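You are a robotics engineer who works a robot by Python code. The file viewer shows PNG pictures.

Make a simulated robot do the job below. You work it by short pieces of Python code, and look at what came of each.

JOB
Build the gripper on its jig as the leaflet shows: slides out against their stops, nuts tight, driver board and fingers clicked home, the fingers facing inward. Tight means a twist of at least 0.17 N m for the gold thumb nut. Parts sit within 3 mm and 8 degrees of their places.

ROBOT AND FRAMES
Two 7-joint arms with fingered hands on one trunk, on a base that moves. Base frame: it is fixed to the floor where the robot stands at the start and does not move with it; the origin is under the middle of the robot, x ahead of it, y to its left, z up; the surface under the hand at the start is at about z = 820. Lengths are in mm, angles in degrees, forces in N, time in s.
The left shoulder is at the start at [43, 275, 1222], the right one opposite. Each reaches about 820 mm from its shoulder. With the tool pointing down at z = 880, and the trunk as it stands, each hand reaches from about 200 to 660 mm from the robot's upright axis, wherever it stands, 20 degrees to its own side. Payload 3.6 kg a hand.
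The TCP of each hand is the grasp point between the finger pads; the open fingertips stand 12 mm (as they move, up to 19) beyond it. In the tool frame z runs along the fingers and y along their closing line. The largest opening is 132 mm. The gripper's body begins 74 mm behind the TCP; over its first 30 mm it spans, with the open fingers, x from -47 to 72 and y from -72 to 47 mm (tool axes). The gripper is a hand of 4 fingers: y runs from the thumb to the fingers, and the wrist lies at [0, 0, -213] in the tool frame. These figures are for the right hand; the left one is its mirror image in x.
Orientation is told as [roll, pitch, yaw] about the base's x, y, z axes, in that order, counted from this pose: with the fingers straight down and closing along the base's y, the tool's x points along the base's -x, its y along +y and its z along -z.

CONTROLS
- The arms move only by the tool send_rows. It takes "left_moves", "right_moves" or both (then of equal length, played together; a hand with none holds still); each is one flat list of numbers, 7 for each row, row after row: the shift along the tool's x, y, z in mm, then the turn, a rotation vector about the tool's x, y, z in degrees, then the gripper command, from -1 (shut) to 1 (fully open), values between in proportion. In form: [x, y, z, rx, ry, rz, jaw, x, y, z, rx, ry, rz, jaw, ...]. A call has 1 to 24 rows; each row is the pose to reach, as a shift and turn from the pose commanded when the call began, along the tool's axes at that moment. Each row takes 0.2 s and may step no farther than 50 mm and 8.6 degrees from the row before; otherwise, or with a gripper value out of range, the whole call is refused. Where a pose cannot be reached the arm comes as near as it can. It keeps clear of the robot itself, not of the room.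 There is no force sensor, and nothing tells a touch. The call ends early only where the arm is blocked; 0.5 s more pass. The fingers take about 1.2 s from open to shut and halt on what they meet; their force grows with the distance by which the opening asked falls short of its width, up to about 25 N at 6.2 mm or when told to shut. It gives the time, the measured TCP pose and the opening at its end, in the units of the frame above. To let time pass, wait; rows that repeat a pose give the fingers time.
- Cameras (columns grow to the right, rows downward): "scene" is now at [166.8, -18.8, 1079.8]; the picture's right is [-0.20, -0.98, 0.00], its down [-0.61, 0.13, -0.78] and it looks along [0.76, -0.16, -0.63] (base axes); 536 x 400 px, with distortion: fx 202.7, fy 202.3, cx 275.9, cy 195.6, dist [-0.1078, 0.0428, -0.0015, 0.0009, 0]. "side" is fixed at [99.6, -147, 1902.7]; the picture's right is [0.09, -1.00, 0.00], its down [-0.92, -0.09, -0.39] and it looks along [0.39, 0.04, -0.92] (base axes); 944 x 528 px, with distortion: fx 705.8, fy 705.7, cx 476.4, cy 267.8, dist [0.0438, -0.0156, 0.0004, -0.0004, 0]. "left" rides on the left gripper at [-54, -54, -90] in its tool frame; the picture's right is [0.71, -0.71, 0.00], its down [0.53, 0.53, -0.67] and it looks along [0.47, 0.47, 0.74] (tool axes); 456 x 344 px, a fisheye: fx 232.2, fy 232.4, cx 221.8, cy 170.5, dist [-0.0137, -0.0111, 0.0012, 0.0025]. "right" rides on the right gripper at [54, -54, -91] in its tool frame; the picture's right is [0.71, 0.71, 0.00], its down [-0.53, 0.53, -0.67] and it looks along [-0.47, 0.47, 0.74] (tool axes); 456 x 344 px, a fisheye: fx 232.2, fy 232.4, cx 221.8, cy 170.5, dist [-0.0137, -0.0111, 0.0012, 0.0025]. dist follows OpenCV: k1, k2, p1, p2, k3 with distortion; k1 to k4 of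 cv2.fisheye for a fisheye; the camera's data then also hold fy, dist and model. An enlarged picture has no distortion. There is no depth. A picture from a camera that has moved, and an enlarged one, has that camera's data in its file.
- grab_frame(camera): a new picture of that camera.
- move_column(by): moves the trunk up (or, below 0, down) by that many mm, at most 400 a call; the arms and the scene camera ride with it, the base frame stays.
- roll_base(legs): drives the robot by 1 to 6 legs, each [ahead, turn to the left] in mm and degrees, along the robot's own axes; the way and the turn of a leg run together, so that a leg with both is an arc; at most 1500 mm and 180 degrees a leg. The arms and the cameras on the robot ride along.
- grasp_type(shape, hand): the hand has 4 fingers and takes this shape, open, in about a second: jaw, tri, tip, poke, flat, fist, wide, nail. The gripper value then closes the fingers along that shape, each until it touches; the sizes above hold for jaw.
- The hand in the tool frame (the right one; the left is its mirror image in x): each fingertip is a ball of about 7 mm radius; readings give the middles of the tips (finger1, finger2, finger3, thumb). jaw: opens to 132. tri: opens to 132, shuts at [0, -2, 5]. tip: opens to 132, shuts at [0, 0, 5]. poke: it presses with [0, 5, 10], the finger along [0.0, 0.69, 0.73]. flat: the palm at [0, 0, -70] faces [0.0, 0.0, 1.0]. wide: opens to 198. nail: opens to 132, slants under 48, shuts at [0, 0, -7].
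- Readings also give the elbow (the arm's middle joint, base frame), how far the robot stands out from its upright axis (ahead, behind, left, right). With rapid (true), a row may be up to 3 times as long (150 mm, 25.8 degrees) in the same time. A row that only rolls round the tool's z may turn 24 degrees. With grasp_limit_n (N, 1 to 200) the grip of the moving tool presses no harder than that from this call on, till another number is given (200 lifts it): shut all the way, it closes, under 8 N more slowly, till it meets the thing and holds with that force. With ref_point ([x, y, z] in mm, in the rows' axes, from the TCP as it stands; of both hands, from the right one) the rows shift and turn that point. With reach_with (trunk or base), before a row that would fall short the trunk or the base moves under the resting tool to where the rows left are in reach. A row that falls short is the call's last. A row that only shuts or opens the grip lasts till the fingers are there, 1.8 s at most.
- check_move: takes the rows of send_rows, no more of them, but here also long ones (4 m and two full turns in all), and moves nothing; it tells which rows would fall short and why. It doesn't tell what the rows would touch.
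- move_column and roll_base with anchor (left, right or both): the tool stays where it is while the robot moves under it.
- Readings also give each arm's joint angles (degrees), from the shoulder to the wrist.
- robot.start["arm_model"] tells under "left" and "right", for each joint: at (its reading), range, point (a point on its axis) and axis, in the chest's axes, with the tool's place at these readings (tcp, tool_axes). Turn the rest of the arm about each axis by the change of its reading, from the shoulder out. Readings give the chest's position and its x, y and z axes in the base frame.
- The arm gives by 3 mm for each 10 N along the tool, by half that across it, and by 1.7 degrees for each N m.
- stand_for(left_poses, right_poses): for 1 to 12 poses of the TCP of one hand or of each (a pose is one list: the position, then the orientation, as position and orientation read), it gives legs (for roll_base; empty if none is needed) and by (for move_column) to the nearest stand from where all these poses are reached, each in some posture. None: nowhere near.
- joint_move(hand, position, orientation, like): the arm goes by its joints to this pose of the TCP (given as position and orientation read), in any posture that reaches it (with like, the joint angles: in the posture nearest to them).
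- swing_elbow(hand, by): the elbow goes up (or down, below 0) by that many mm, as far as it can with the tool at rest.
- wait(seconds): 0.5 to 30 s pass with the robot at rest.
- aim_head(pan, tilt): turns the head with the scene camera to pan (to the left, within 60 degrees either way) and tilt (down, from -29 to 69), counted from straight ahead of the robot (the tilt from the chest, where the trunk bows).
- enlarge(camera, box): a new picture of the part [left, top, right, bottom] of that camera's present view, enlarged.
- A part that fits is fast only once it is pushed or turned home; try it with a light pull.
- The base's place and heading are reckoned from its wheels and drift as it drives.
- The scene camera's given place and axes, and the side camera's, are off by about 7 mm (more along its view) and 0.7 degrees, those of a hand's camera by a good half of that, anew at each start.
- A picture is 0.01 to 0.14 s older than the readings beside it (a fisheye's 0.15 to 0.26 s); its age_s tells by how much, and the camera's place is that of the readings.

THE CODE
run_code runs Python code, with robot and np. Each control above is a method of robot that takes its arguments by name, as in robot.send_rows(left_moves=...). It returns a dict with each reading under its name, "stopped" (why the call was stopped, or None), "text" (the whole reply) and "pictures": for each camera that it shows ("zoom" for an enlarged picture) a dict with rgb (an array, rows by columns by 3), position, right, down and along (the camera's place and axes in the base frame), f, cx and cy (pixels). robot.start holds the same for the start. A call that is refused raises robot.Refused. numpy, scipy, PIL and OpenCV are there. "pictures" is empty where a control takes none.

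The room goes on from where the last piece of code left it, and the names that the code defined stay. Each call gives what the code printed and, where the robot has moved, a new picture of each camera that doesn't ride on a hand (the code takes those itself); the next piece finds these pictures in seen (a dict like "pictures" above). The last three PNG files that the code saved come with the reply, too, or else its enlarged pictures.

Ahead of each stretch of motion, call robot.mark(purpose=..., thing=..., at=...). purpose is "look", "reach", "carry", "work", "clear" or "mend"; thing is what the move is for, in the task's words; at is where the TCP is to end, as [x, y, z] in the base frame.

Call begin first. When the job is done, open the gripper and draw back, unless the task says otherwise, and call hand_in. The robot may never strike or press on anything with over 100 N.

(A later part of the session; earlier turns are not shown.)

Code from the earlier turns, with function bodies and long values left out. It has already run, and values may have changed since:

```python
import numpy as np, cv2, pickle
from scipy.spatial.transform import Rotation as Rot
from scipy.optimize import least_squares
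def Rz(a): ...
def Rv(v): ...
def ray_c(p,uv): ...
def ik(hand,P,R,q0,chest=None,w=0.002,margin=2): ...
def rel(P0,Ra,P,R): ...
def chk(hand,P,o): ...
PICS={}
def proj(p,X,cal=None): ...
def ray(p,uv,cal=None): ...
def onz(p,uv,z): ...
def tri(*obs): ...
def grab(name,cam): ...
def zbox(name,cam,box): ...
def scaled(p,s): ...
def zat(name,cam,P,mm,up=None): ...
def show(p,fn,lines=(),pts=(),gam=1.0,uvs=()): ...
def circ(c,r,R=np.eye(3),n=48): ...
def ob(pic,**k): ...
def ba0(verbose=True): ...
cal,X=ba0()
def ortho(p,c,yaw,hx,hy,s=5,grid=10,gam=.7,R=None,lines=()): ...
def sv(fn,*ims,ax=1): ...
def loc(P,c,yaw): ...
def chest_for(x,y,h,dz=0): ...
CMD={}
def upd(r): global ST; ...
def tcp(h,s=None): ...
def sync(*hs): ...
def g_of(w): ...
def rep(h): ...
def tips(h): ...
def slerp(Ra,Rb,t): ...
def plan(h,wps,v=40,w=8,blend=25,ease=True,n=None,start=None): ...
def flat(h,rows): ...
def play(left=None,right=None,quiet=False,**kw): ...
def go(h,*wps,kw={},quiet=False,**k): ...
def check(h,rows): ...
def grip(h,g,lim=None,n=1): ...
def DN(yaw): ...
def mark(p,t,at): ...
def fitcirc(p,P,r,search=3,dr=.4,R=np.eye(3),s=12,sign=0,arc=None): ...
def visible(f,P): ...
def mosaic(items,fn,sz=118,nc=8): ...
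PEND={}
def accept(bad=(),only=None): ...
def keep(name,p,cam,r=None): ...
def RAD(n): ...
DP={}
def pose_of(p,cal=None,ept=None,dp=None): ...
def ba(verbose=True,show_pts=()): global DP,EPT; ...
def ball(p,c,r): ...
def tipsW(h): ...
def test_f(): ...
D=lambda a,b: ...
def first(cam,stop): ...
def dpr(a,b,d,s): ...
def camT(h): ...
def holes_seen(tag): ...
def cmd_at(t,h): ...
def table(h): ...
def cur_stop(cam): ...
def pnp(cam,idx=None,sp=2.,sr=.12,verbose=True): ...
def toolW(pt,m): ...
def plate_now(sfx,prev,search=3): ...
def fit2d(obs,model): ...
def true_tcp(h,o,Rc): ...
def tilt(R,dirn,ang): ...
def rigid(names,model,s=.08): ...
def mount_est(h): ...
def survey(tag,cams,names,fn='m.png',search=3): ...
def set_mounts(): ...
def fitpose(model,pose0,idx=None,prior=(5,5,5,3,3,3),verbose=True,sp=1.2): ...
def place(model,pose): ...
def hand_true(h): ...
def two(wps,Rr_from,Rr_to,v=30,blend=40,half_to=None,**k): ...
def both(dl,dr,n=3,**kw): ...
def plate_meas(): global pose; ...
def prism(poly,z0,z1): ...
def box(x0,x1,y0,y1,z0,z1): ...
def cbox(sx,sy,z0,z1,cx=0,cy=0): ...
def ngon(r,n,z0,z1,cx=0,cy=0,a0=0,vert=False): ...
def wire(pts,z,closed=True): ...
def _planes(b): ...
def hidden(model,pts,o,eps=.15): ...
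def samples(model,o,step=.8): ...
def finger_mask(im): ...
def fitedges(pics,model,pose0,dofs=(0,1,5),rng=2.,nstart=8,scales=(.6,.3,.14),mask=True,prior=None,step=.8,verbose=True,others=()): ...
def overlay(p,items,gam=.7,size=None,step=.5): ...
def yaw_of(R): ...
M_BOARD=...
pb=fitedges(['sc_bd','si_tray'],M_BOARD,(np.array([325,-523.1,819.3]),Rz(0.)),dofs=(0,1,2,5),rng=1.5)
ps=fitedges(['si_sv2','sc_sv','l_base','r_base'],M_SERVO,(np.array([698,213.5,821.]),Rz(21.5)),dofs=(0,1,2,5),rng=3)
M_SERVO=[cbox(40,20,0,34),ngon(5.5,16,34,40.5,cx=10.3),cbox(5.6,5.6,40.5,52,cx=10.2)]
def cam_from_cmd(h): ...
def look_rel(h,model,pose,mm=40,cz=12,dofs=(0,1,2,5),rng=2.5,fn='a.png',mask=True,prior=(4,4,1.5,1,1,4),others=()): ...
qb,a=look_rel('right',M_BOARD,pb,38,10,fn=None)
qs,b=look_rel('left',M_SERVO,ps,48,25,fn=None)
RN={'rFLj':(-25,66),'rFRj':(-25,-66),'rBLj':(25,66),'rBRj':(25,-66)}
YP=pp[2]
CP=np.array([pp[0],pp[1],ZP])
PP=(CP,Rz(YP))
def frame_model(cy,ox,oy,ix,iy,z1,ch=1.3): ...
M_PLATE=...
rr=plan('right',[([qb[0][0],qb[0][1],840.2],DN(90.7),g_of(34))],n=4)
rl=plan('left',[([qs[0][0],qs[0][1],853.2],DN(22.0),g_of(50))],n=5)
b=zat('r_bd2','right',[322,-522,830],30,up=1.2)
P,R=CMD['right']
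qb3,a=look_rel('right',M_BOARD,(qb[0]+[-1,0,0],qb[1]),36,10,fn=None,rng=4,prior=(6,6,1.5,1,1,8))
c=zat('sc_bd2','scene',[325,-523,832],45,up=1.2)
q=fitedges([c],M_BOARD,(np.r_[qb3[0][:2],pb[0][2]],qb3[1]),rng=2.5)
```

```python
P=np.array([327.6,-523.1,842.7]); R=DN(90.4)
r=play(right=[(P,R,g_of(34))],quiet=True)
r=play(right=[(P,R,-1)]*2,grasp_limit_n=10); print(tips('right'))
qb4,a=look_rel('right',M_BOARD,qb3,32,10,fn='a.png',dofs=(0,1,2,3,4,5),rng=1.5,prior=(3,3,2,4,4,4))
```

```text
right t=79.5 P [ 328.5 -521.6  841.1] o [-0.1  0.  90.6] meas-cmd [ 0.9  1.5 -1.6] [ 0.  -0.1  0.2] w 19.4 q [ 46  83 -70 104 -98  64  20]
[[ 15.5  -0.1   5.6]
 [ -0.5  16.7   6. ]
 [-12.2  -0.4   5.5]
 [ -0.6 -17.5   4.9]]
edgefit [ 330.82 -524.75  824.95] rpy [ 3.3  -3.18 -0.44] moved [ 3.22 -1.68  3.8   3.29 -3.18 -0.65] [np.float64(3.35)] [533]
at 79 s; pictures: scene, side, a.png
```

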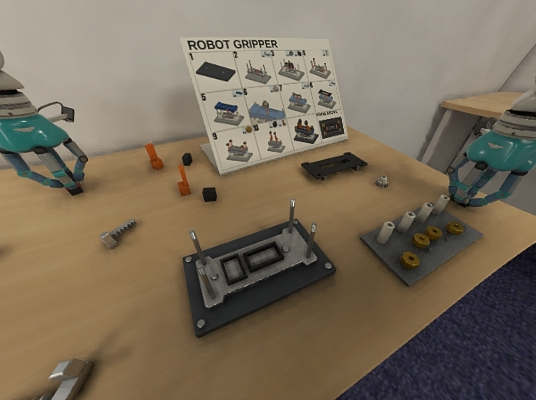

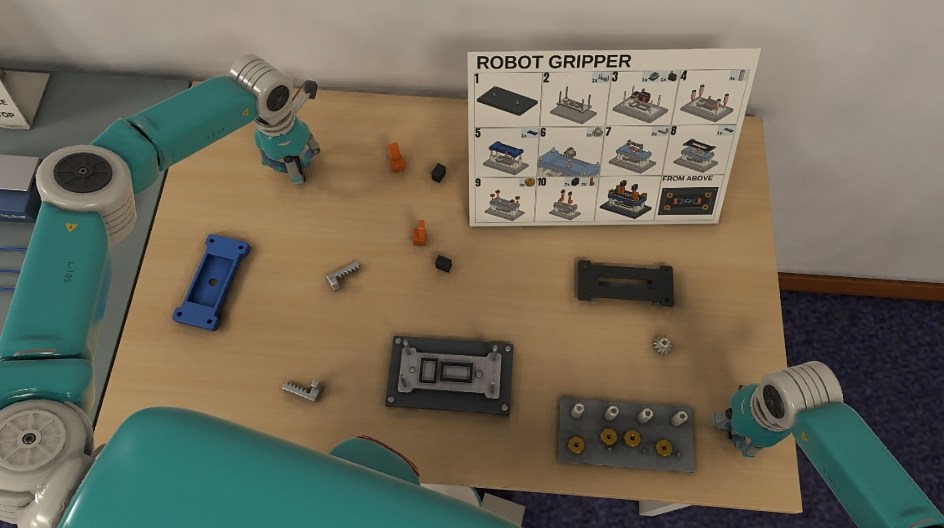

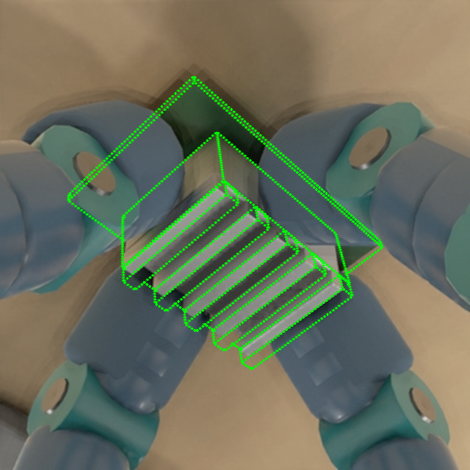

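```python
CMD['right']=(CMD['right'][0]+[0.4,.5,-1.4],CMD['right'][1])
SB=CP+Rz(YP)@[0,32.8,0]; print(SB)
P=CMD['right'][0]; mark('carry','driver board',[SB[0],SB[1],858])
r=go('right',(P+[0,0,105],),([SB[0],SB[1],948],DN(90+YP)),([SB[0],SB[1],873],),v=40,blend=30); print(tips('right'))
STAT=['jFL','jFR','jBL','jBR','dL','dR']+list(RN)
survey('s',['right','scene'],STAT,search=3,fn='m.png')
bp=(np.array([SB[0],SB[1],853.5]),Rz(YP))
a=zat('h_sc','scene',bp[0]+[0,0,3],34); b=zat('h_r','right',bp[0]+[0,0,3],34)
sv('a.png',show(a,None,gam=.6)[::1,150:800],show(scaled(b,.76),None,gam=.6))
```

```text
[363.99 -55.   832.65]
right t=83.4 P [367.1 -54.4 873.1] o [-0.2 -0.3 91.6] meas-cmd [3.11 0.6  0.1 ] [ 0.31 -0.19 -0.27] w 19.0 q [  72   17  -79  103 -110   87   85]
[[ 14.3   0.7   4.6]
 [ -0.2  15.8   5.7]
 [-13.4   0.4   4.8]
 [  0.1 -16.9   4.8]]
at 83 s; pictures: scene, side, m.png, a.png
```

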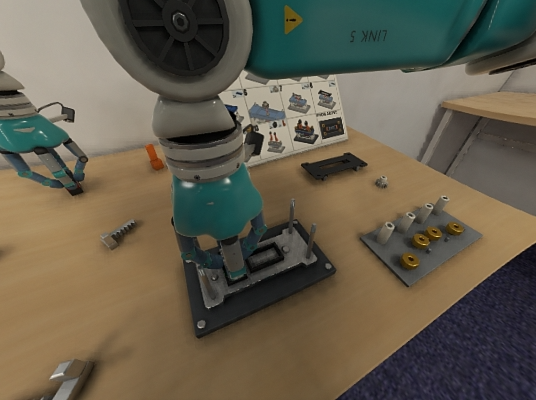

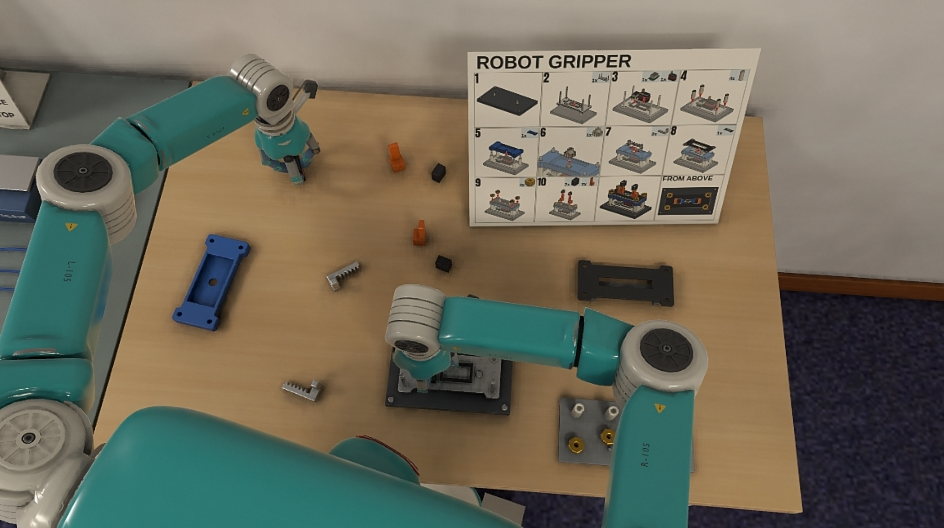

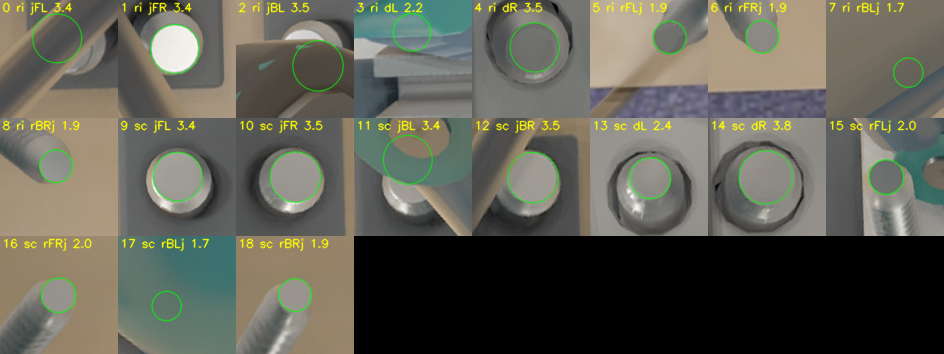

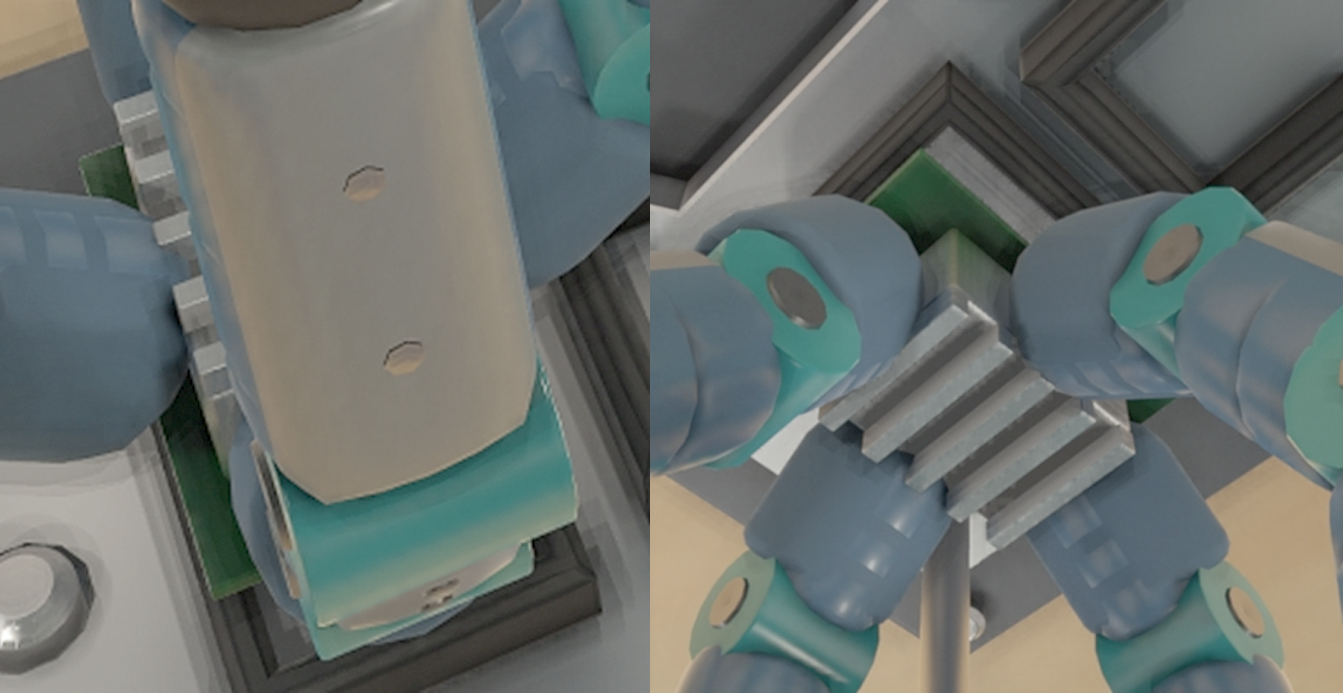

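```python
lib12=r'''
def fitpts(obs,pose0,prior=(6,6,6,12,12,12)):
    t0,R_=pose0
    def f(x):
        R=Rv(x[3:])@R_; r=[]
        for p,uv,m in obs:
            p=PICS[p] if isinstance(p,str) else p; o,d=ray(p,uv); w=t0+x[:3]+R@np.array(m,float)-o; r+=list((w-d[0]*(w@d[0]))/.2)
        return np.r_[r,x/np.array(prior,float)]
    s=least_squares(f,np.zeros(6)); t=t0+s.x[:3]; R=Rv(s.x[3:])@R_
    print('ptfit',t,'rpy',Rot.from_matrix(R).as_euler('xyz',degrees=True),'res mm',np.linalg.norm(s.fun[:-6].reshape(-1,3),axis=1)*.2); return t,R
def autopnp(cam,sp=2.,sr=.12,verbose=True):
    """robust: drops pending fits that disagree"""
    idx=[k for k,v in PEND.items() if PICS[v[0]]['cam']==cam]
    if cam=='scene': sp,sr=.5,.05
    L=[PEND[k] for k in idx]; key=PICS[L[0][0]]['stop']
    base=[pose_of(PICS[v[0]],dp={}) for v in L]; rc=[ray_c(PICS[v[0]],v[2])[0] for v in L]
    def err(d):
        Q=Rv(d[3:]); r=[]
        for (o,R),c,v in zip(base,rc,L):
            u=Q@R@c; w=X[v[1]]-o-d[:3]; r.append((w-u*(w@u))/np.hypot(.1,np.linalg.norm(w)*.5/1300))
        return np.array(r)
    pr=np.array([sp]*3+[sr]*3); best=None
    import itertools
    for sub in itertools.combinations(range(len(L)),min(2,len(L))):
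        W=np.zeros(len(L)); W[list(sub)]=1
        d=least_squares(lambda d:np.r_[(err(d)*W[:,None]).ravel(),d/pr],np.zeros(6),max_nfev=4).x
        e=np.linalg.norm(err(d),axis=1); c=np.minimum(e,4.).__pow__(2).sum()+((d/pr)**2).sum()
        if best is None or c<best[0]: best=(c,d,e)
    d,e=best[1:]
    for i in range(2):
        W=(e<4.)*1.; s=least_squares(lambda d:np.r_[(err(d)*W[:,None]).ravel(),d/pr],d); d=s.x; e=np.linalg.norm(err(d),axis=1)
    DP[key]=d; sd=np.sqrt(np.diag(np.linalg.inv(s.jac.T@s.jac)))
    if verbose: print('pnp',cam,'dp',d,'+-',sd[:3],'used',{v[1]:round(float(x),1) for v,x,w in zip(L,e,W) if w})
    if cam in CMD and verbose:
        Pt,Rt=true_tcp(cam,*pose_of(PICS[L[0][0]])); print('   true tcp',Pt,'-cmd',Pt-CMD[cam][0])
'''
open('lib12.py','w').write(lib12); exec(lib12)
autopnp('right'); autopnp('scene')
rp=lambda u,v:((u-650)/.76,v/.76)
obs=[('h_sc',(230,156),(19,12,7.5)),('h_sc',(366,596),(-19,12,7.5)),('h_sc',(263,103),(12,9,21.2)),('h_r',rp(924,148),(19,-12,7.5)),('h_r',rp(951,303),(12,-9,21.2)),('h_r',rp(819,415),(12,9,21.2)),('h_r',rp(990,547),(-12,9,21.2)),('h_r',rp(1133,450),(-12,-9,21.2))]
bp=fitpts(obs,bp)
sv('a.png',overlay('h_sc',[(M_BOARD,bp),(M_PLATE,PP)],gam=.6,size=560)[:,120:600],overlay('h_r',[(M_BOARD,bp),(M_PLATE,PP)],gam=.6,size=560))
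```

```text
pnp right dp [-0.65  0.83  1.35 -0.05  0.02  0.11] +- [0.13 0.2  0.14] used {'jFR': 2.3, 'dR': 3.2, 'rFLj': 1.0, 'rFRj': 0.8, 'rBRj': 0.6}
   true tcp [364.75 -54.54 874.66] -cmd [0.76 0.46 1.66]
pnp scene dp [-0.1   0.02  0.13  0.01 -0.01  0.01] +- [0.19 0.2  0.18] used {'jFL': 0.2, 'jFR': 0.1, 'jBR': 1.4, 'dL': 0.6, 'dR': 1.4, 'rFLj': 0.4, 'rFRj': 0.3, 'rBRj': 0.4}
ptfit [366.14 -54.55 851.53] rpy [-0.7  -0.7   1.11] res mm [0.26 0.37 0.12 0.15 0.1  0.38 0.6  0.16]
at 83 s; pictures: a.png
```

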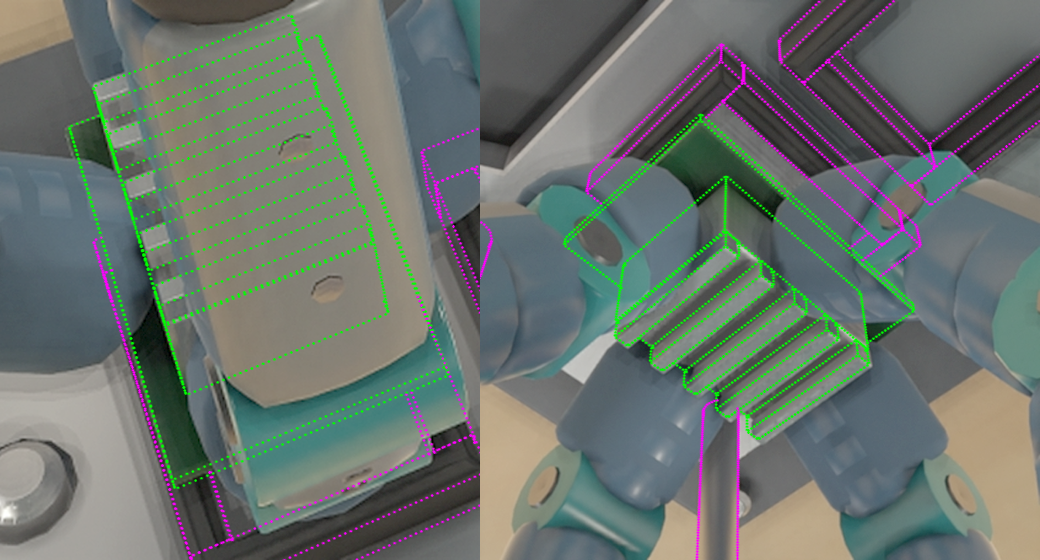

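```python
bp=fitedges(['h_sc','h_r'],M_BOARD,bp,dofs=range(6),rng=.4,nstart=2,scales=(.3,.14),prior=(1,1,1,2,2,2))
def move_part(h,cur,des,n=3,rot=True,**kw):
    """shift and turn the hand so that a held part goes from pose cur to pose des"""
    Q=des[1]@cur[1].T if rot else np.eye(3); P,R=CMD[h]; Pt=hand_true(h)[0]
    Pn=P+(des[0]+Q@(Pt-cur[0])-Pt)
    return play(**{h:plan(h,[(Pn,Q@R)],n=n)},**kw)
des=(np.array([SB[0],SB[1],845.4]),Rz(YP))
r=move_part('right',bp,des,n=3)
def held(h,model,pose,mm=34,cz=3,stat=None,dofs=range(6),rng=1.2,prior=(1.5,1.5,1.5,1,1,1),cams=None,others=None,mask=True,size=560,gam=.6,nstart=4):
    cams=cams or [h,'scene']
    survey('s',[c for c in cams if c!='side'],stat or STAT,search=3.2,fn=None)
    for c in cams:
        if c!='side': autopnp(c)
    P=[zat('h_'+c,c,pose[0]+[0,0,cz],mm*(1.6 if c=='side' else 1)) for c in cams]
    others=[(M_PLATE,PP)] if others is None else others
    q=fitedges(P,model,pose,dofs=dofs,rng=rng,prior=prior,nstart=nstart,mask=mask,others=others)
    ims=[overlay(p,[(model,q)]+list(others),gam=gam,size=size) for p in P]
    ims=[i[:,(i.shape[1]-size)//2:(i.shape[1]+size)//2] for i in ims]
    sv('a.png',*ims); return q
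bp=held('right',M_BOARD,des); print(bp[0]-SB)
```

```text
edgefit [365.44 -54.3  852.1 ] rpy [0.31 1.11 1.93] moved [-0.7   0.25  0.58  0.96  1.84  0.81] [np.float64(1.61), np.float64(3.3)] [646, 452]
right t=84.5 P [363.8 -55.7 867.7] o [-1.2  0.3 91.6] meas-cmd [ 1.7  -0.1   1.42] [ 0.01 -0.08 -0.2 ] w 18.3 q [  71   17  -80  104 -111   87   86]
pnp right dp [-1.42  0.47  0.21  0.02 -0.01 -0.03] +- [0.12 0.2  0.13] used {'jFR': 1.9, 'dR': 2.9, 'rFLj': 1.1, 'rFRj': 0.9, 'rBRj': 0.9}
   true tcp [362.47 -55.53 867.91] -cmd [0.37 0.07 1.63]
pnp scene dp [-0.15  0.05  0.12  0.01 -0.01  0.01] +- [0.19 0.2  0.18] used {'jFL': 0.3, 'jFR': 0.3, 'jBR': 1.3, 'dL': 0.9, 'dR': 1.0, 'rFLj': 0.5, 'rFRj': 0.3, 'rBRj': 0.3}
edgefit [364.01 -55.26 845.53] rpy [ 0.5  -0.9   1.69] moved [ 0.02 -0.26  0.13  0.53 -0.88 -0.17] [np.float64(3.53), np.float64(1.8)] [439, 604]
[ 0.02 -0.26 12.88]
at 84 s; pictures: scene, side, a.png
```

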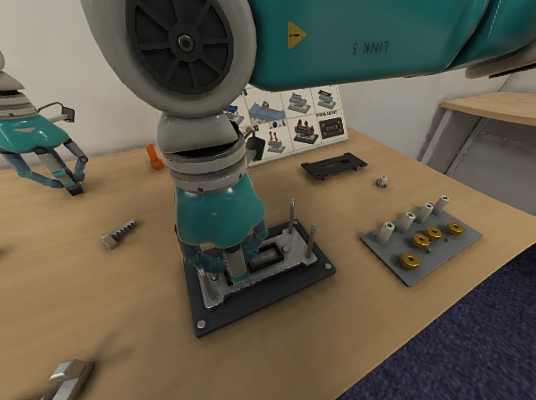

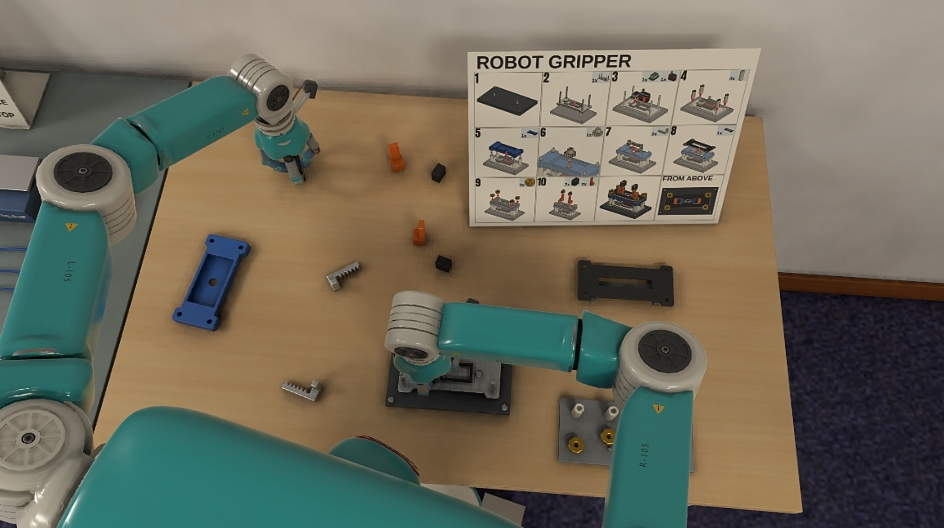

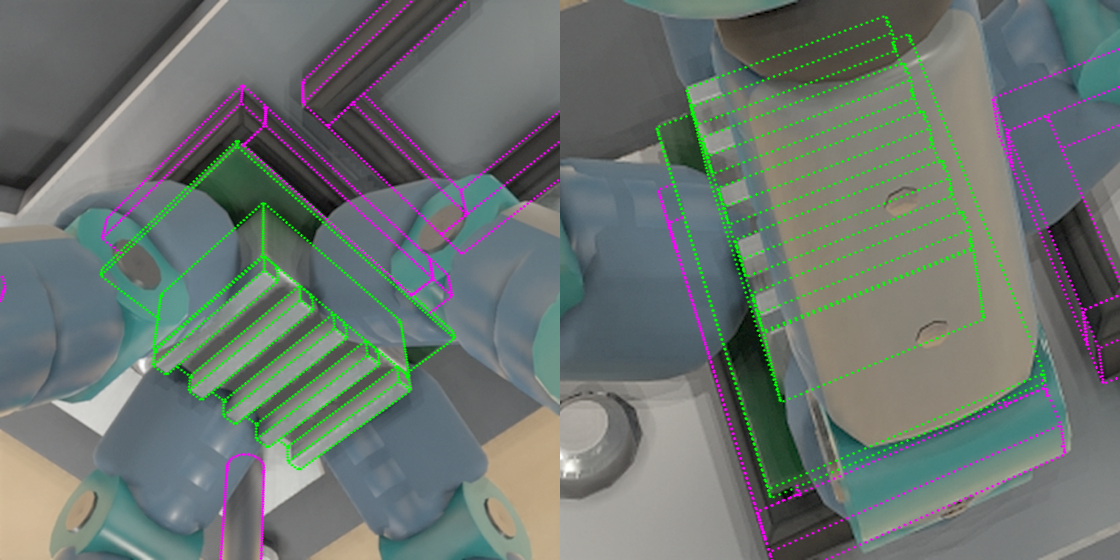

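```python
P,R=CMD['right']; mark('work','driver board',P+[0,0,-12])
r=go('right',(P+[0,.2,-7.7],),n=4)
bp=held('right',M_BOARD,(np.array([SB[0],SB[1],839.8]),Rz(YP))); print(bp[0]-SB)
```

```text
right t=85.8 P [364.  -54.6 861.7] o [-1.2  0.2 91.6] meas-cmd [1.9  0.8  3.12] [ 0.11 -0.08 -0.2 ] w 20.0 q [  71   17  -81  103 -112   86   86]
pnp right dp [-1.84  0.07  0.91 -0.01 -0.02 -0.05] +- [0.12 0.23 0.15] used {'jFR': 1.8, 'dR': 2.8, 'rFLj': 0.9, 'rBRj': 1.1}
   true tcp [362.38 -54.93 861.95] -cmd [0.28 0.47 3.37]
pnp scene dp [-0.22  0.06  0.11 -0.01 -0.    0.03] +- [0.19 0.19 0.17] used {'jFL': 0.5, 'jFR': 0.3, 'jBR': 1.3, 'dR': 1.3, 'rFLj': 0.5, 'rFRj': 0.6, 'rBLj': 1.8, 'rBRj': 0.5}
edgefit [363.98 -54.72 840.06] rpy [-0.18  0.11  1.75] moved [-0.01  0.28  0.26 -0.18  0.1  -0.11] [np.float64(3.29), np.float64(1.79)] [424, 653]
[-0.01  0.28  7.41]
at 86 s; pictures: scene, side, a.png
```

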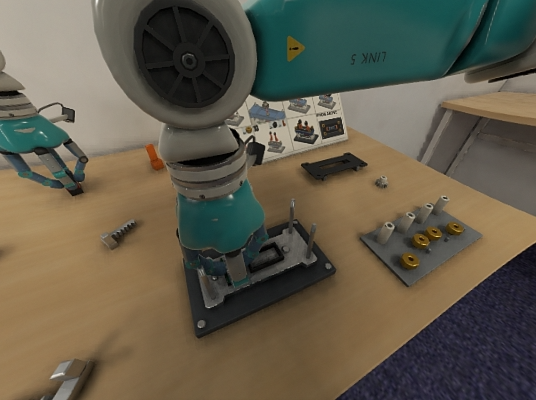

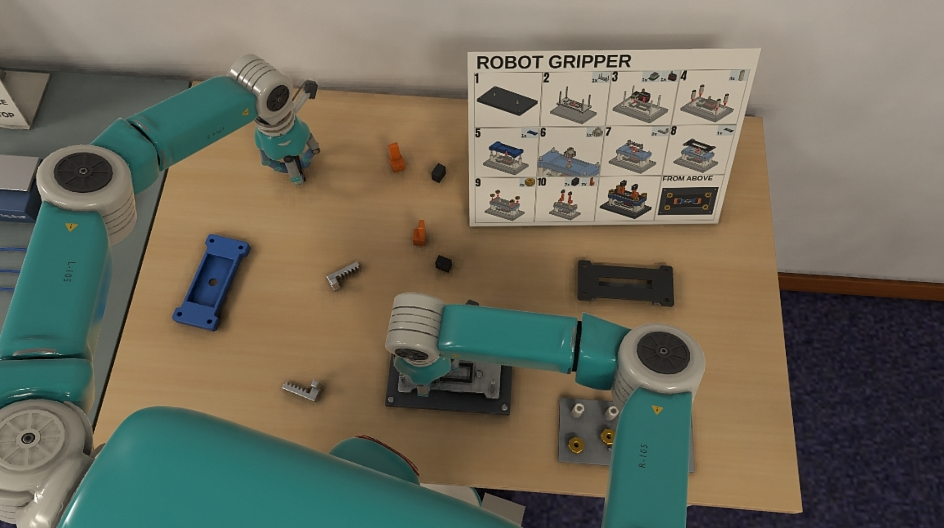

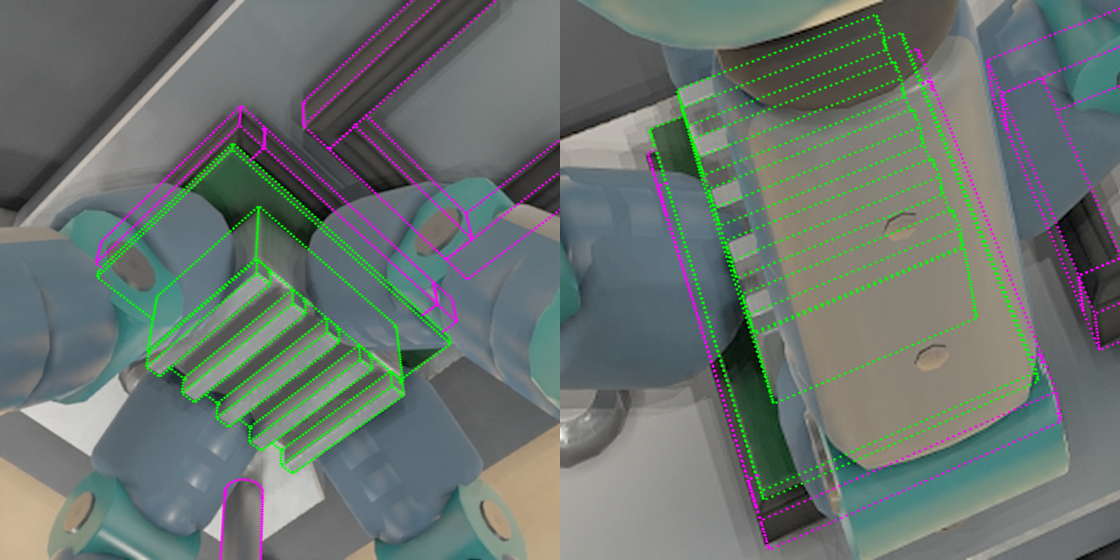

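```python
P,R=CMD['right']
r=play(right=[(P+[0,0,-z],R,-1) for z in (1.5,3,4.5,6,6)],grasp_limit_n=20); print(tips('right'))
bp=held('right',M_BOARD,(np.array([SB[0],SB[1],839.2]),Rz(YP))); print(bp[0]-SB)
```

```text
right t=87.3 P [363.9 -54.1 860.6] o [-1.3 -0.1 91.7] meas-cmd [1.8  1.3  8.02] [ 0.42 -0.17 -0.1 ] w 21.2 q [  71   17  -81  103 -112   86   86]
[[ 14.    0.2   4.4]
 [ -0.1  15.    3.8]
 [-13.5   0.    4.1]
 [  1.  -17.1   4.3]]
pnp right dp [-1.83  1.13  0.85  0.01  0.02 -0.01] +- [0.12 0.23 0.15] used {'jFR': 1.2, 'dR': 2.5, 'rFLj': 0.7, 'rBRj': 1.1}
   true tcp [362.41 -55.01 861.07] -cmd [0.31 0.38 8.49]
pnp scene dp [-0.17  0.18  0.11 -0.02 -0.    0.03] +- [0.19 0.19 0.18] used {'jFL': 0.9, 'jFR': 0.5, 'jBR': 1.1, 'dR': 1.3, 'rFLj': 1.0, 'rFRj': 0.6, 'rBLj': 2.9, 'rBRj': 0.7}
edgefit [363.54 -54.89 840.09] rpy [-0.48  0.98  2.14] moved [-0.45  0.11  0.89 -0.51  0.96  0.28] [np.float64(3.5), np.float64(1.65)] [418, 638]
[-0.45  0.11  7.44]
at 87 s; pictures: scene, side, a.png
```

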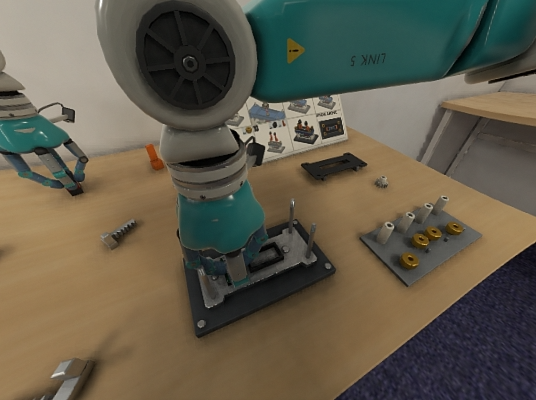

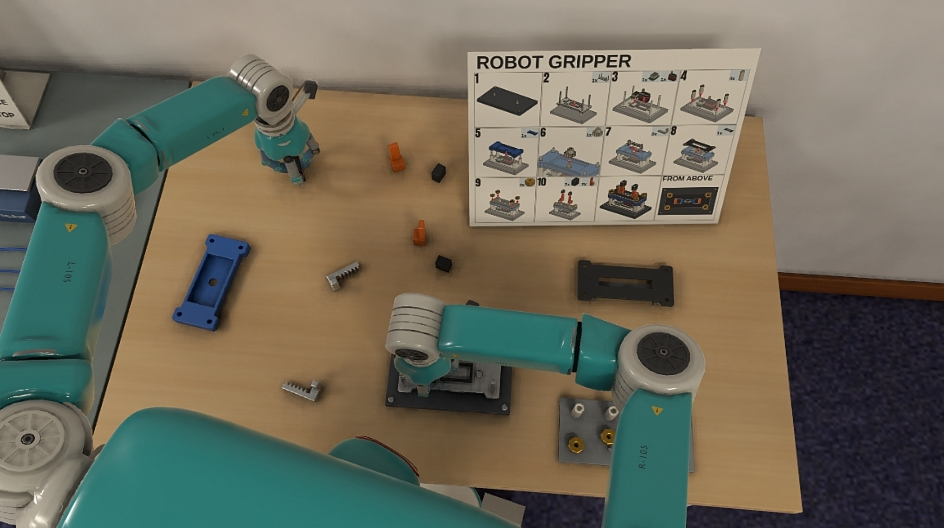

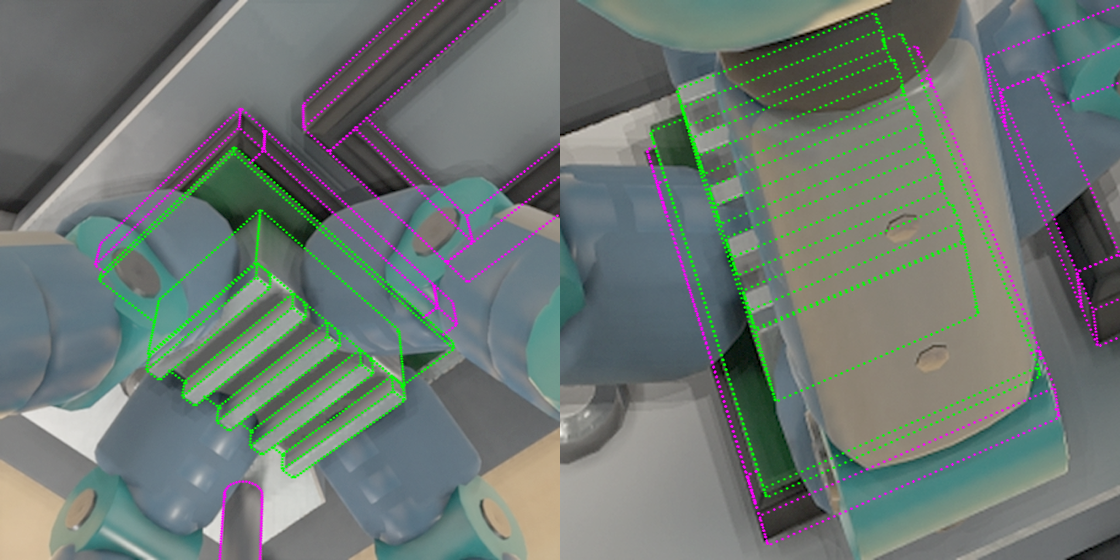

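```python
def board_xyz():
    q=held('right',M_BOARD,(np.array([SB[0],SB[1],839.6]),Rz(YP)),dofs=(0,1,2,5),prior=(1.5,1.5,3,1,1,1)); print('board',q[0]-SB); return q
board_xyz()
P,R=CMD['right']
r=play(right=[(P+[0,0,-z],R,-1) for z in (1.7,3.4,5,5)],grasp_limit_n=200); print(tips('right'))
bp=board_xyz()
```

```text
pnp right dp [-1.96  0.59  0.46  0.04  0.01 -0.1 ] +- [0.14 0.26 0.15] used {'jFR': 0.7, 'dL': 0.2, 'rBRj': 0.5}
   true tcp [362.38 -55.42 860.7 ] -cmd [ 0.28 -0.02  8.12]
pnp scene dp [-0.05  0.05  0.12  0.01  0.    0.01] +- [0.19 0.2  0.19] used {'jFL': 0.1, 'jFR': 0.3, 'jBR': 1.2, 'dR': 1.1, 'rFLj': 0.3, 'rFRj': 0.3, 'rBRj': 0.3}
edgefit [363.94 -54.84 839.83] rpy [0.  0.  1.3] moved [-0.05  0.17  0.23  0.    0.   -0.57] [np.float64(3.09), np.float64(1.64)] [399, 633]
board [-0.05  0.17  7.18]
right t=88.6 P [363.8 -54.  860.2] o [-1.5  0.  91.7] meas-cmd [ 1.7   1.4  12.62] [ 0.32 -0.38 -0.1 ] w 21.6 q [  71   17  -81  103 -112   86   86]
[[ 14.    0.2   4.4]
 [ -0.1  13.6   4. ]
 [-13.5   0.    4.1]
 [  1.  -17.1   4.3]]
pnp right dp [-1.86  1.2   0.79 -0.01  0.02 -0.03] +- [0.12 0.23 0.15] used {'jFR': 1.4, 'dR': 2.5, 'rFLj': 0.8, 'rBRj': 1.0}
   true tcp [362.37 -54.96 860.59] -cmd [ 0.27  0.44 13.01]
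pnp scene dp [-0.09  0.05  0.13  0.01  0.    0.01] +- [0.19 0.2  0.19] used {'jFL': 0.1, 'jFR': 0.3, 'jBR': 1.0, 'dR': 0.9, 'rFLj': 0.2, 'rFRj': 0.3, 'rBRj': 0.1}
edgefit [363.92 -54.75 840.05] rpy [0.   0.   1.79] moved [-0.07  0.25  0.45  0.    0.   -0.08] [np.float64(3.15), np.float64(1.84)] [408, 630]
board [-0.07  0.25  7.4 ]
at 89 s; pictures: scene, side, a.png
```

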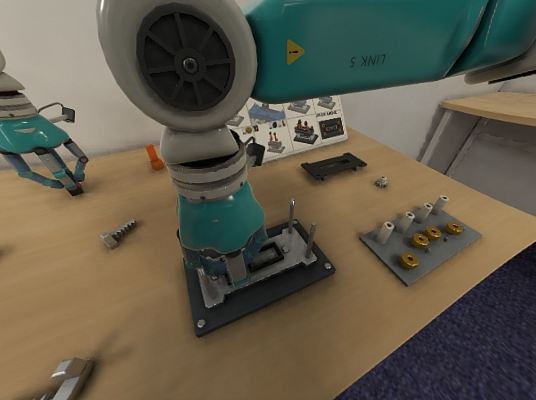

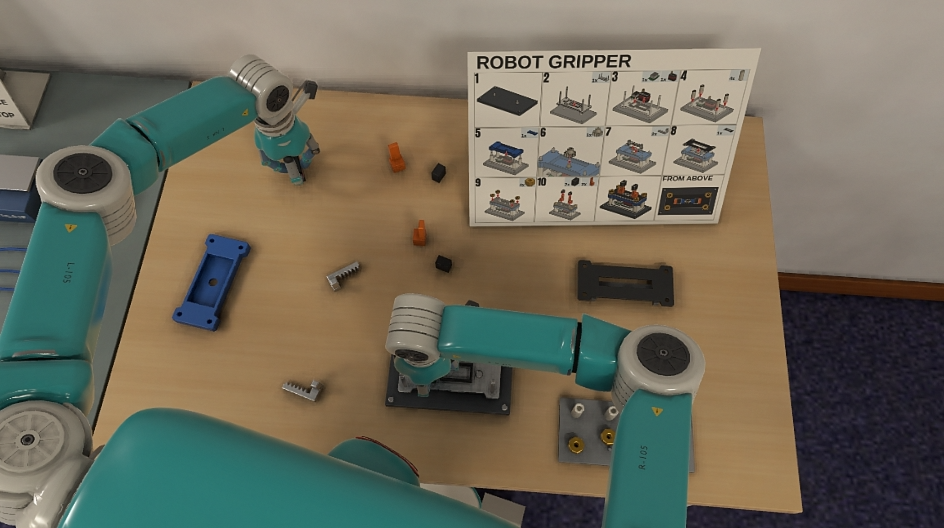

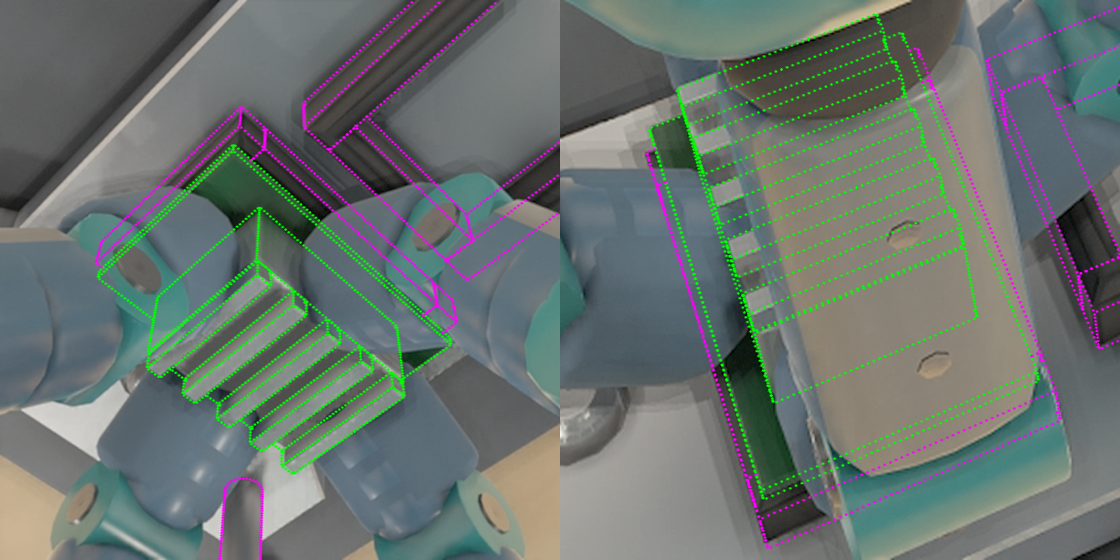

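```python
P,R=CMD['right']
r=play(right=[(P+[0,0,z],R,-1) for z in (4,8,11,13.5,15)],grasp_limit_n=12)
survey('s',['scene','side'],['jFL','jFR','jBR','dR']+list(RN),search=3.2,fn='m.png')
for v in PEND.values(): print(PICS[v[0]]['cam'],v[1],v[3]-X[v[1]])
a=zat('h_sc','scene',SB+[0,0,10],45,up=1.3); sv('a.png',overlay(a,[(M_BOARD,bp),(M_PLATE,PP)],gam=.6))
```

```text
right t=90.1 P [362.5 -56.1 862.7] o [-1.3  0.1 91.7] meas-cmd [ 0.4  -0.7   0.12] [ 0.22 -0.18 -0.1 ] w 19.7 q [  71   17  -81  104 -112   86   86]
scene jFL [ 0.05 -0.07  0.  ]
scene jFR [-0.02 -0.03  0.  ]
scene jBR [-1.1  -0.68  0.  ]
scene dR [-0.02  0.15  0.  ]
scene rFLj [ 0.9  -1.43  0.  ]
scene rFRj [-0.73 -1.53  0.  ]
scene rBLj [ 2.98 -0.57  0.  ]
scene rBRj [-0.68 -1.68  0.  ]
side jFL [0.   0.03 0.  ]
side jFR [-0.02 -0.03  0.  ]
side jBR [-1.25 -1.75  0.  ]
side dR [-0.27  0.1   0.  ]
side rFLj [-3.02  0.6   0.  ]
side rFRj [-0.77 -1.55  0.  ]
side rBLj [-2.07  0.68  0.  ]
side rBRj [-2.45  3.2   0.  ]
at 90 s; pictures: scene, side, m.png, a.png
```

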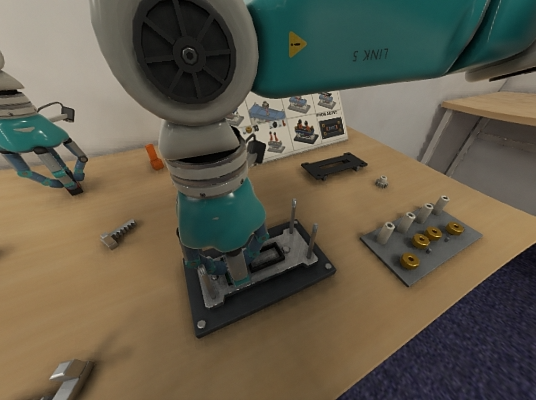

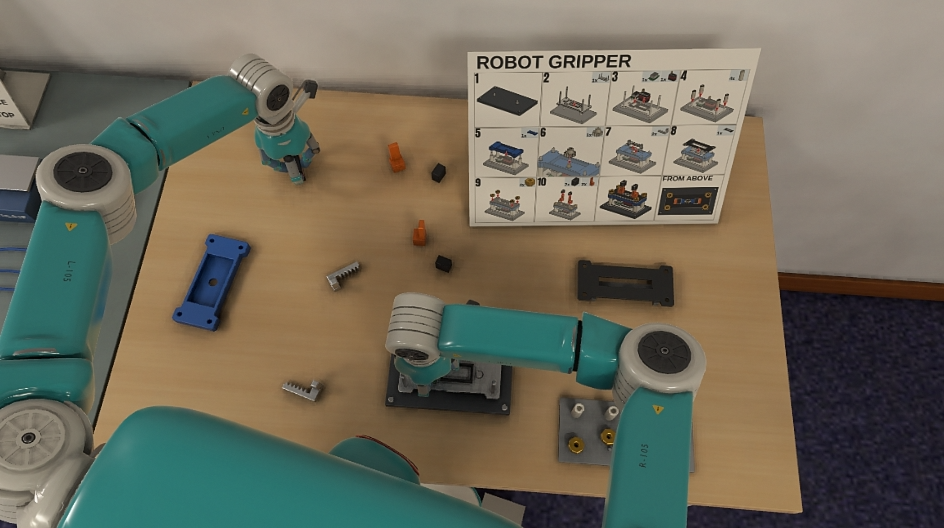

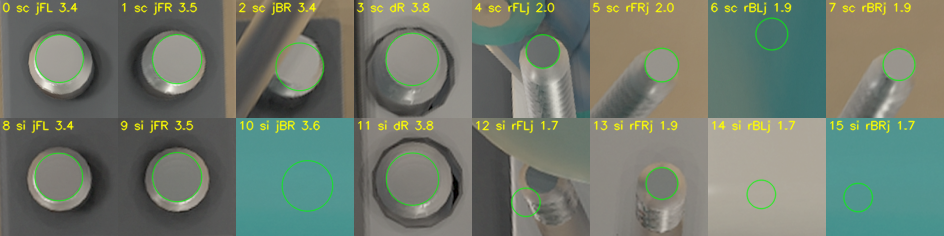

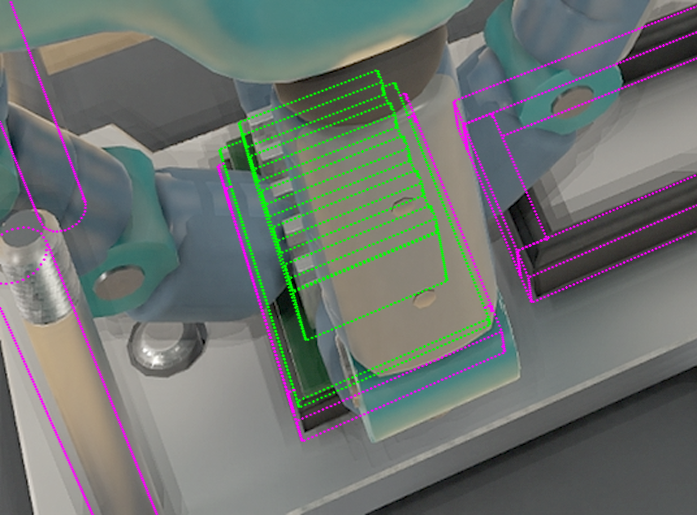

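```python
print({n:X[n] for n in ['sp1','sp2','sp3','sp4']})
P,R=CMD['right']
r=play(right=[(P+[0,0,-2.5],R,-1),(P+[0,0,-4.5],R,-1)],quiet=True)
mark('clear','driver board',P+[0,0,75])
r=play(right=[(P+[0,0,-4.5],R,g_of(30))],quiet=True)
CMD['right']=(CMD['right'][0]+[0.3,.3,1.0],CMD['right'][1])
SS=CP+Rz(YP)@[0,-10.05,0]; print(SS)
s1=X['sp1']
rr=plan('right',[(CMD['right'][0]+[0,0,85],),([s1[0],s1[1],940],DN(46),g_of(30)),([s1[0],s1[1],885],)],v=40,blend=25)
PL=CMD['left'][0]
rl=plan('left',[(PL+[0,0,110],),([SS[0],SS[1],965],DN(90+YP+.3)),([SS[0],SS[1],884],)],v=36,w=8,blend=35)
rl=[(PL,CMD['left'][1],-1)]*0+rl
print(len(rr),len(rl),[np.round(a[0]) for a in rl[8:12]],[np.round(a[0]) for a in rr[6:10]])
mark('carry','servo',[SS[0],SS[1],871])
r=play(left=rl,right=rr,grasp_limit_n=15); print(tips('left'))
sp=(np.array([SS[0],SS[1],852.]),Rz(90+YP))
BOARDP=(np.array([SB[0],SB[1],839.9]),Rz(YP))
sp=held('left',M_SERVO,sp,mm=42,cz=14,rng=3,prior=(4,4,4,2,2,2),others=[(M_PLATE,PP),(M_BOARD,BOARDP)],nstart=8); print(sp[0]-SS)
```

```text
{'sp1': array([ 325.1 , -284.09,  861.88]), 'sp2': array([ 326.48, -334.  ,  861.88]), 'sp3': array([ 327.87, -384.17,  861.86]), 'sp4': array([ 329.13, -434.12,  861.87])}
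[365.39 -97.83 832.65]
11 19 [array([550.,  77., 964.]), array([524.,  53., 964.]), array([499.,  28., 964.]), array([473.,   4., 964.])] [array([ 336., -216.,  941.]), array([ 330., -252.,  941.]), array([ 325., -282.,  927.]), array([ 325., -284.,  896.])]
left t=96.6 P [363.8 -96.5 886.7] o [ 0.2 -0.1 91.9] meas-cmd [-1.59  1.33  2.7 ] [ 0.09  0.2  -0.27] w 22.9 q [ 89  15 -92  99 -95  71 116]
right t=96.6 P [ 324.1 -284.4  883. ] o [-0.1 -0.1 46.3] meas-cmd [-1.   -0.31 -2.  ] [ 0.   -0.14  0.3 ] w 31.0 q [  56   59  -70  128 -110   85  111]
[[-24.2   0.1   4.8]
 [  0.3  13.6   3.5]
 [ 23.4  -0.2   4.1]
 [ -0.5 -12.7   5.2]]
pnp left dp [-0.89  0.04  0.17 -0.16  0.13  0.01] +- [0.17 0.17 0.15] used {'jFL': 1.5, 'jBR': 0.8, 'rFLj': 0.8, 'rBLj': 1.7}
   true tcp [363.17 -96.09 886.2 ] -cmd [-2.21  1.74  2.2 ]
pnp scene dp [-0.04  0.15  0.02  0.01  0.01 -0.  ] +- [0.23 0.23 0.25] used {'jFL': 0.1, 'jFR': 0.2, 'jBL': 0.4, 'dL': 0.5}
edgefit [361.82 -95.58 856.25] rpy [ 0.29  0.15 92.38] moved [-3.57  2.25  4.25 -0.16  0.28  0.51] [np.float64(2.62), np.float64(2.18)] [343, 384]
[-3.57  2.25 23.6 ]
at 97 s; pictures: scene, side, a.png
```

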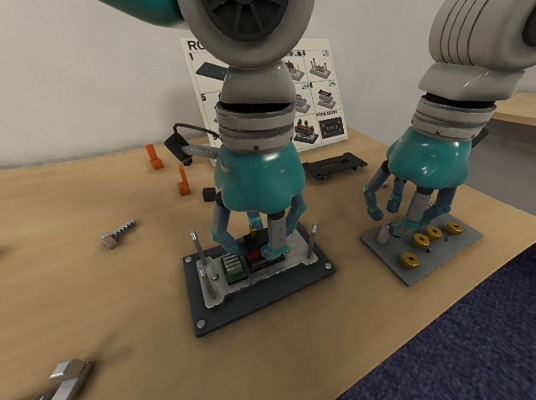

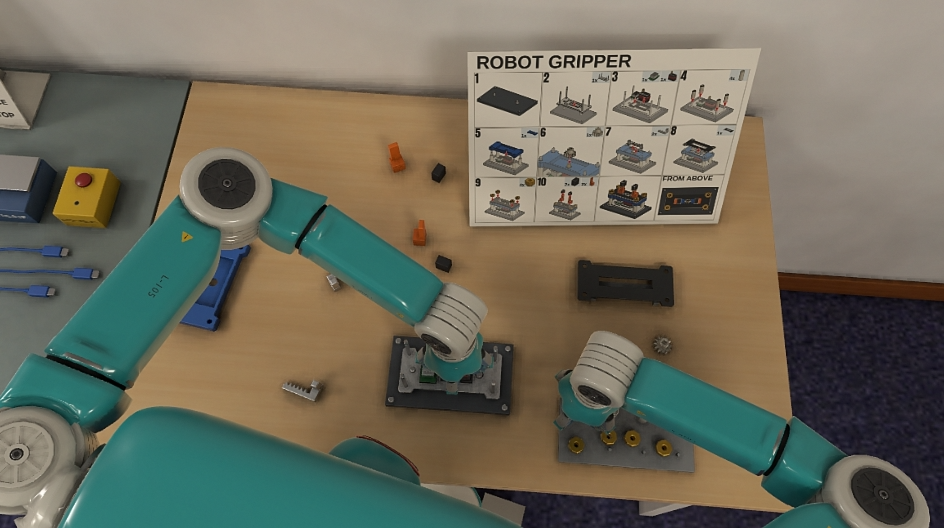

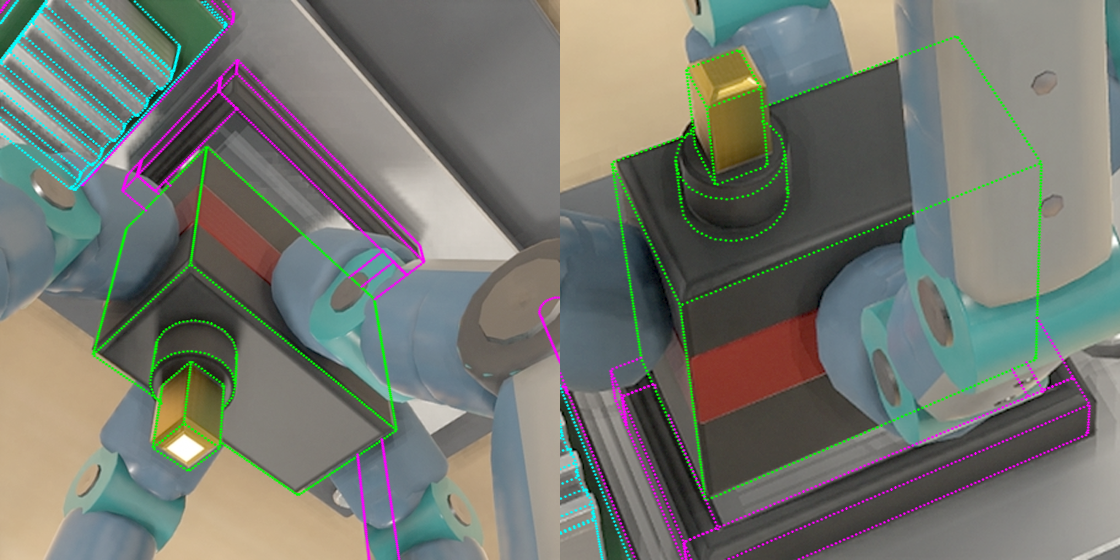

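```python
JIGS=['jFL','jFR','jBL','jBR','dL','dR']
def replate(names=None,search=2):
    global CP,YP,PP,SB,SS,BOARDP
    survey('s',['scene'],JIGS,search=1.5,fn=None); autopnp('scene',verbose=False)
    survey('s',['scene','side'],list(RN),search=search,fn='m.png')
    L=list(PEND.values())
    f=lambda x:np.concatenate([Rz(x[2])[:2,:2]@np.array(RN[v[1]],float)+x[:2]-v[3][:2] for v in L])
    s=least_squares(f,[CP[0],CP[1],YP],loss='cauchy',f_scale=.2); print('plate',s.x,'was',CP[:2],round(YP,2),'res',np.linalg.norm(s.fun.reshape(-1,2),axis=1))
    CP=np.r_[s.x[:2],CP[2]]; YP=s.x[2]; PP=(CP,Rz(YP))
    for n,v in RN.items(): X[n]=CP+Rz(YP)@np.array([v[0],v[1],73.3])
    SB=CP+Rz(YP)@[0,32.8,0]; SS=CP+Rz(YP)@[0,-10.05,0]; BOARDP=(SB+[0,0,7.25],Rz(YP))
replate()
sp=held('left',M_SERVO,sp,mm=42,cz=14,rng=.8,prior=(2,2,2,2,2,2),others=[(M_PLATE,PP),(M_BOARD,BOARDP)]); print(sp[0]-SS)
```

```text
plate [364.47 -88.48   1.67] was [365.06 -87.78] 1.87 res [0.06 0.16 0.03 2.29 0.02 0.06 0.02 0.04]
pnp left dp [-1.2  -0.99  0.44  0.1   0.02 -0.02] +- [0.14 0.17 0.14] used {'jFL': 1.7, 'jBR': 1.1, 'dL': 1.7, 'rFLj': 0.4, 'rFRj': 0.9, 'rBLj': 0.7}
   true tcp [363.   -96.7  886.13] -cmd [-2.38  1.13  2.13]
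pnp scene dp [-0.05  0.19  0.04 -0.    0.    0.01] +- [0.19 0.19 0.17] used {'jFL': 0.3, 'jFR': 0.6, 'jBL': 0.6, 'dL': 0.2, 'dR': 1.7, 'rFLj': 0.4, 'rFRj': 0.8, 'rBLj': 0.1}
edgefit [361.64 -95.66 856.6 ] rpy [ 0.61 -0.17 92.12] moved [-0.18 -0.08  0.35  0.31  0.33 -0.26] [np.float64(2.88), np.float64(2.53)] [353, 392]
[-3.12  2.87 23.95]
at 97 s; pictures: m.png, a.png
```

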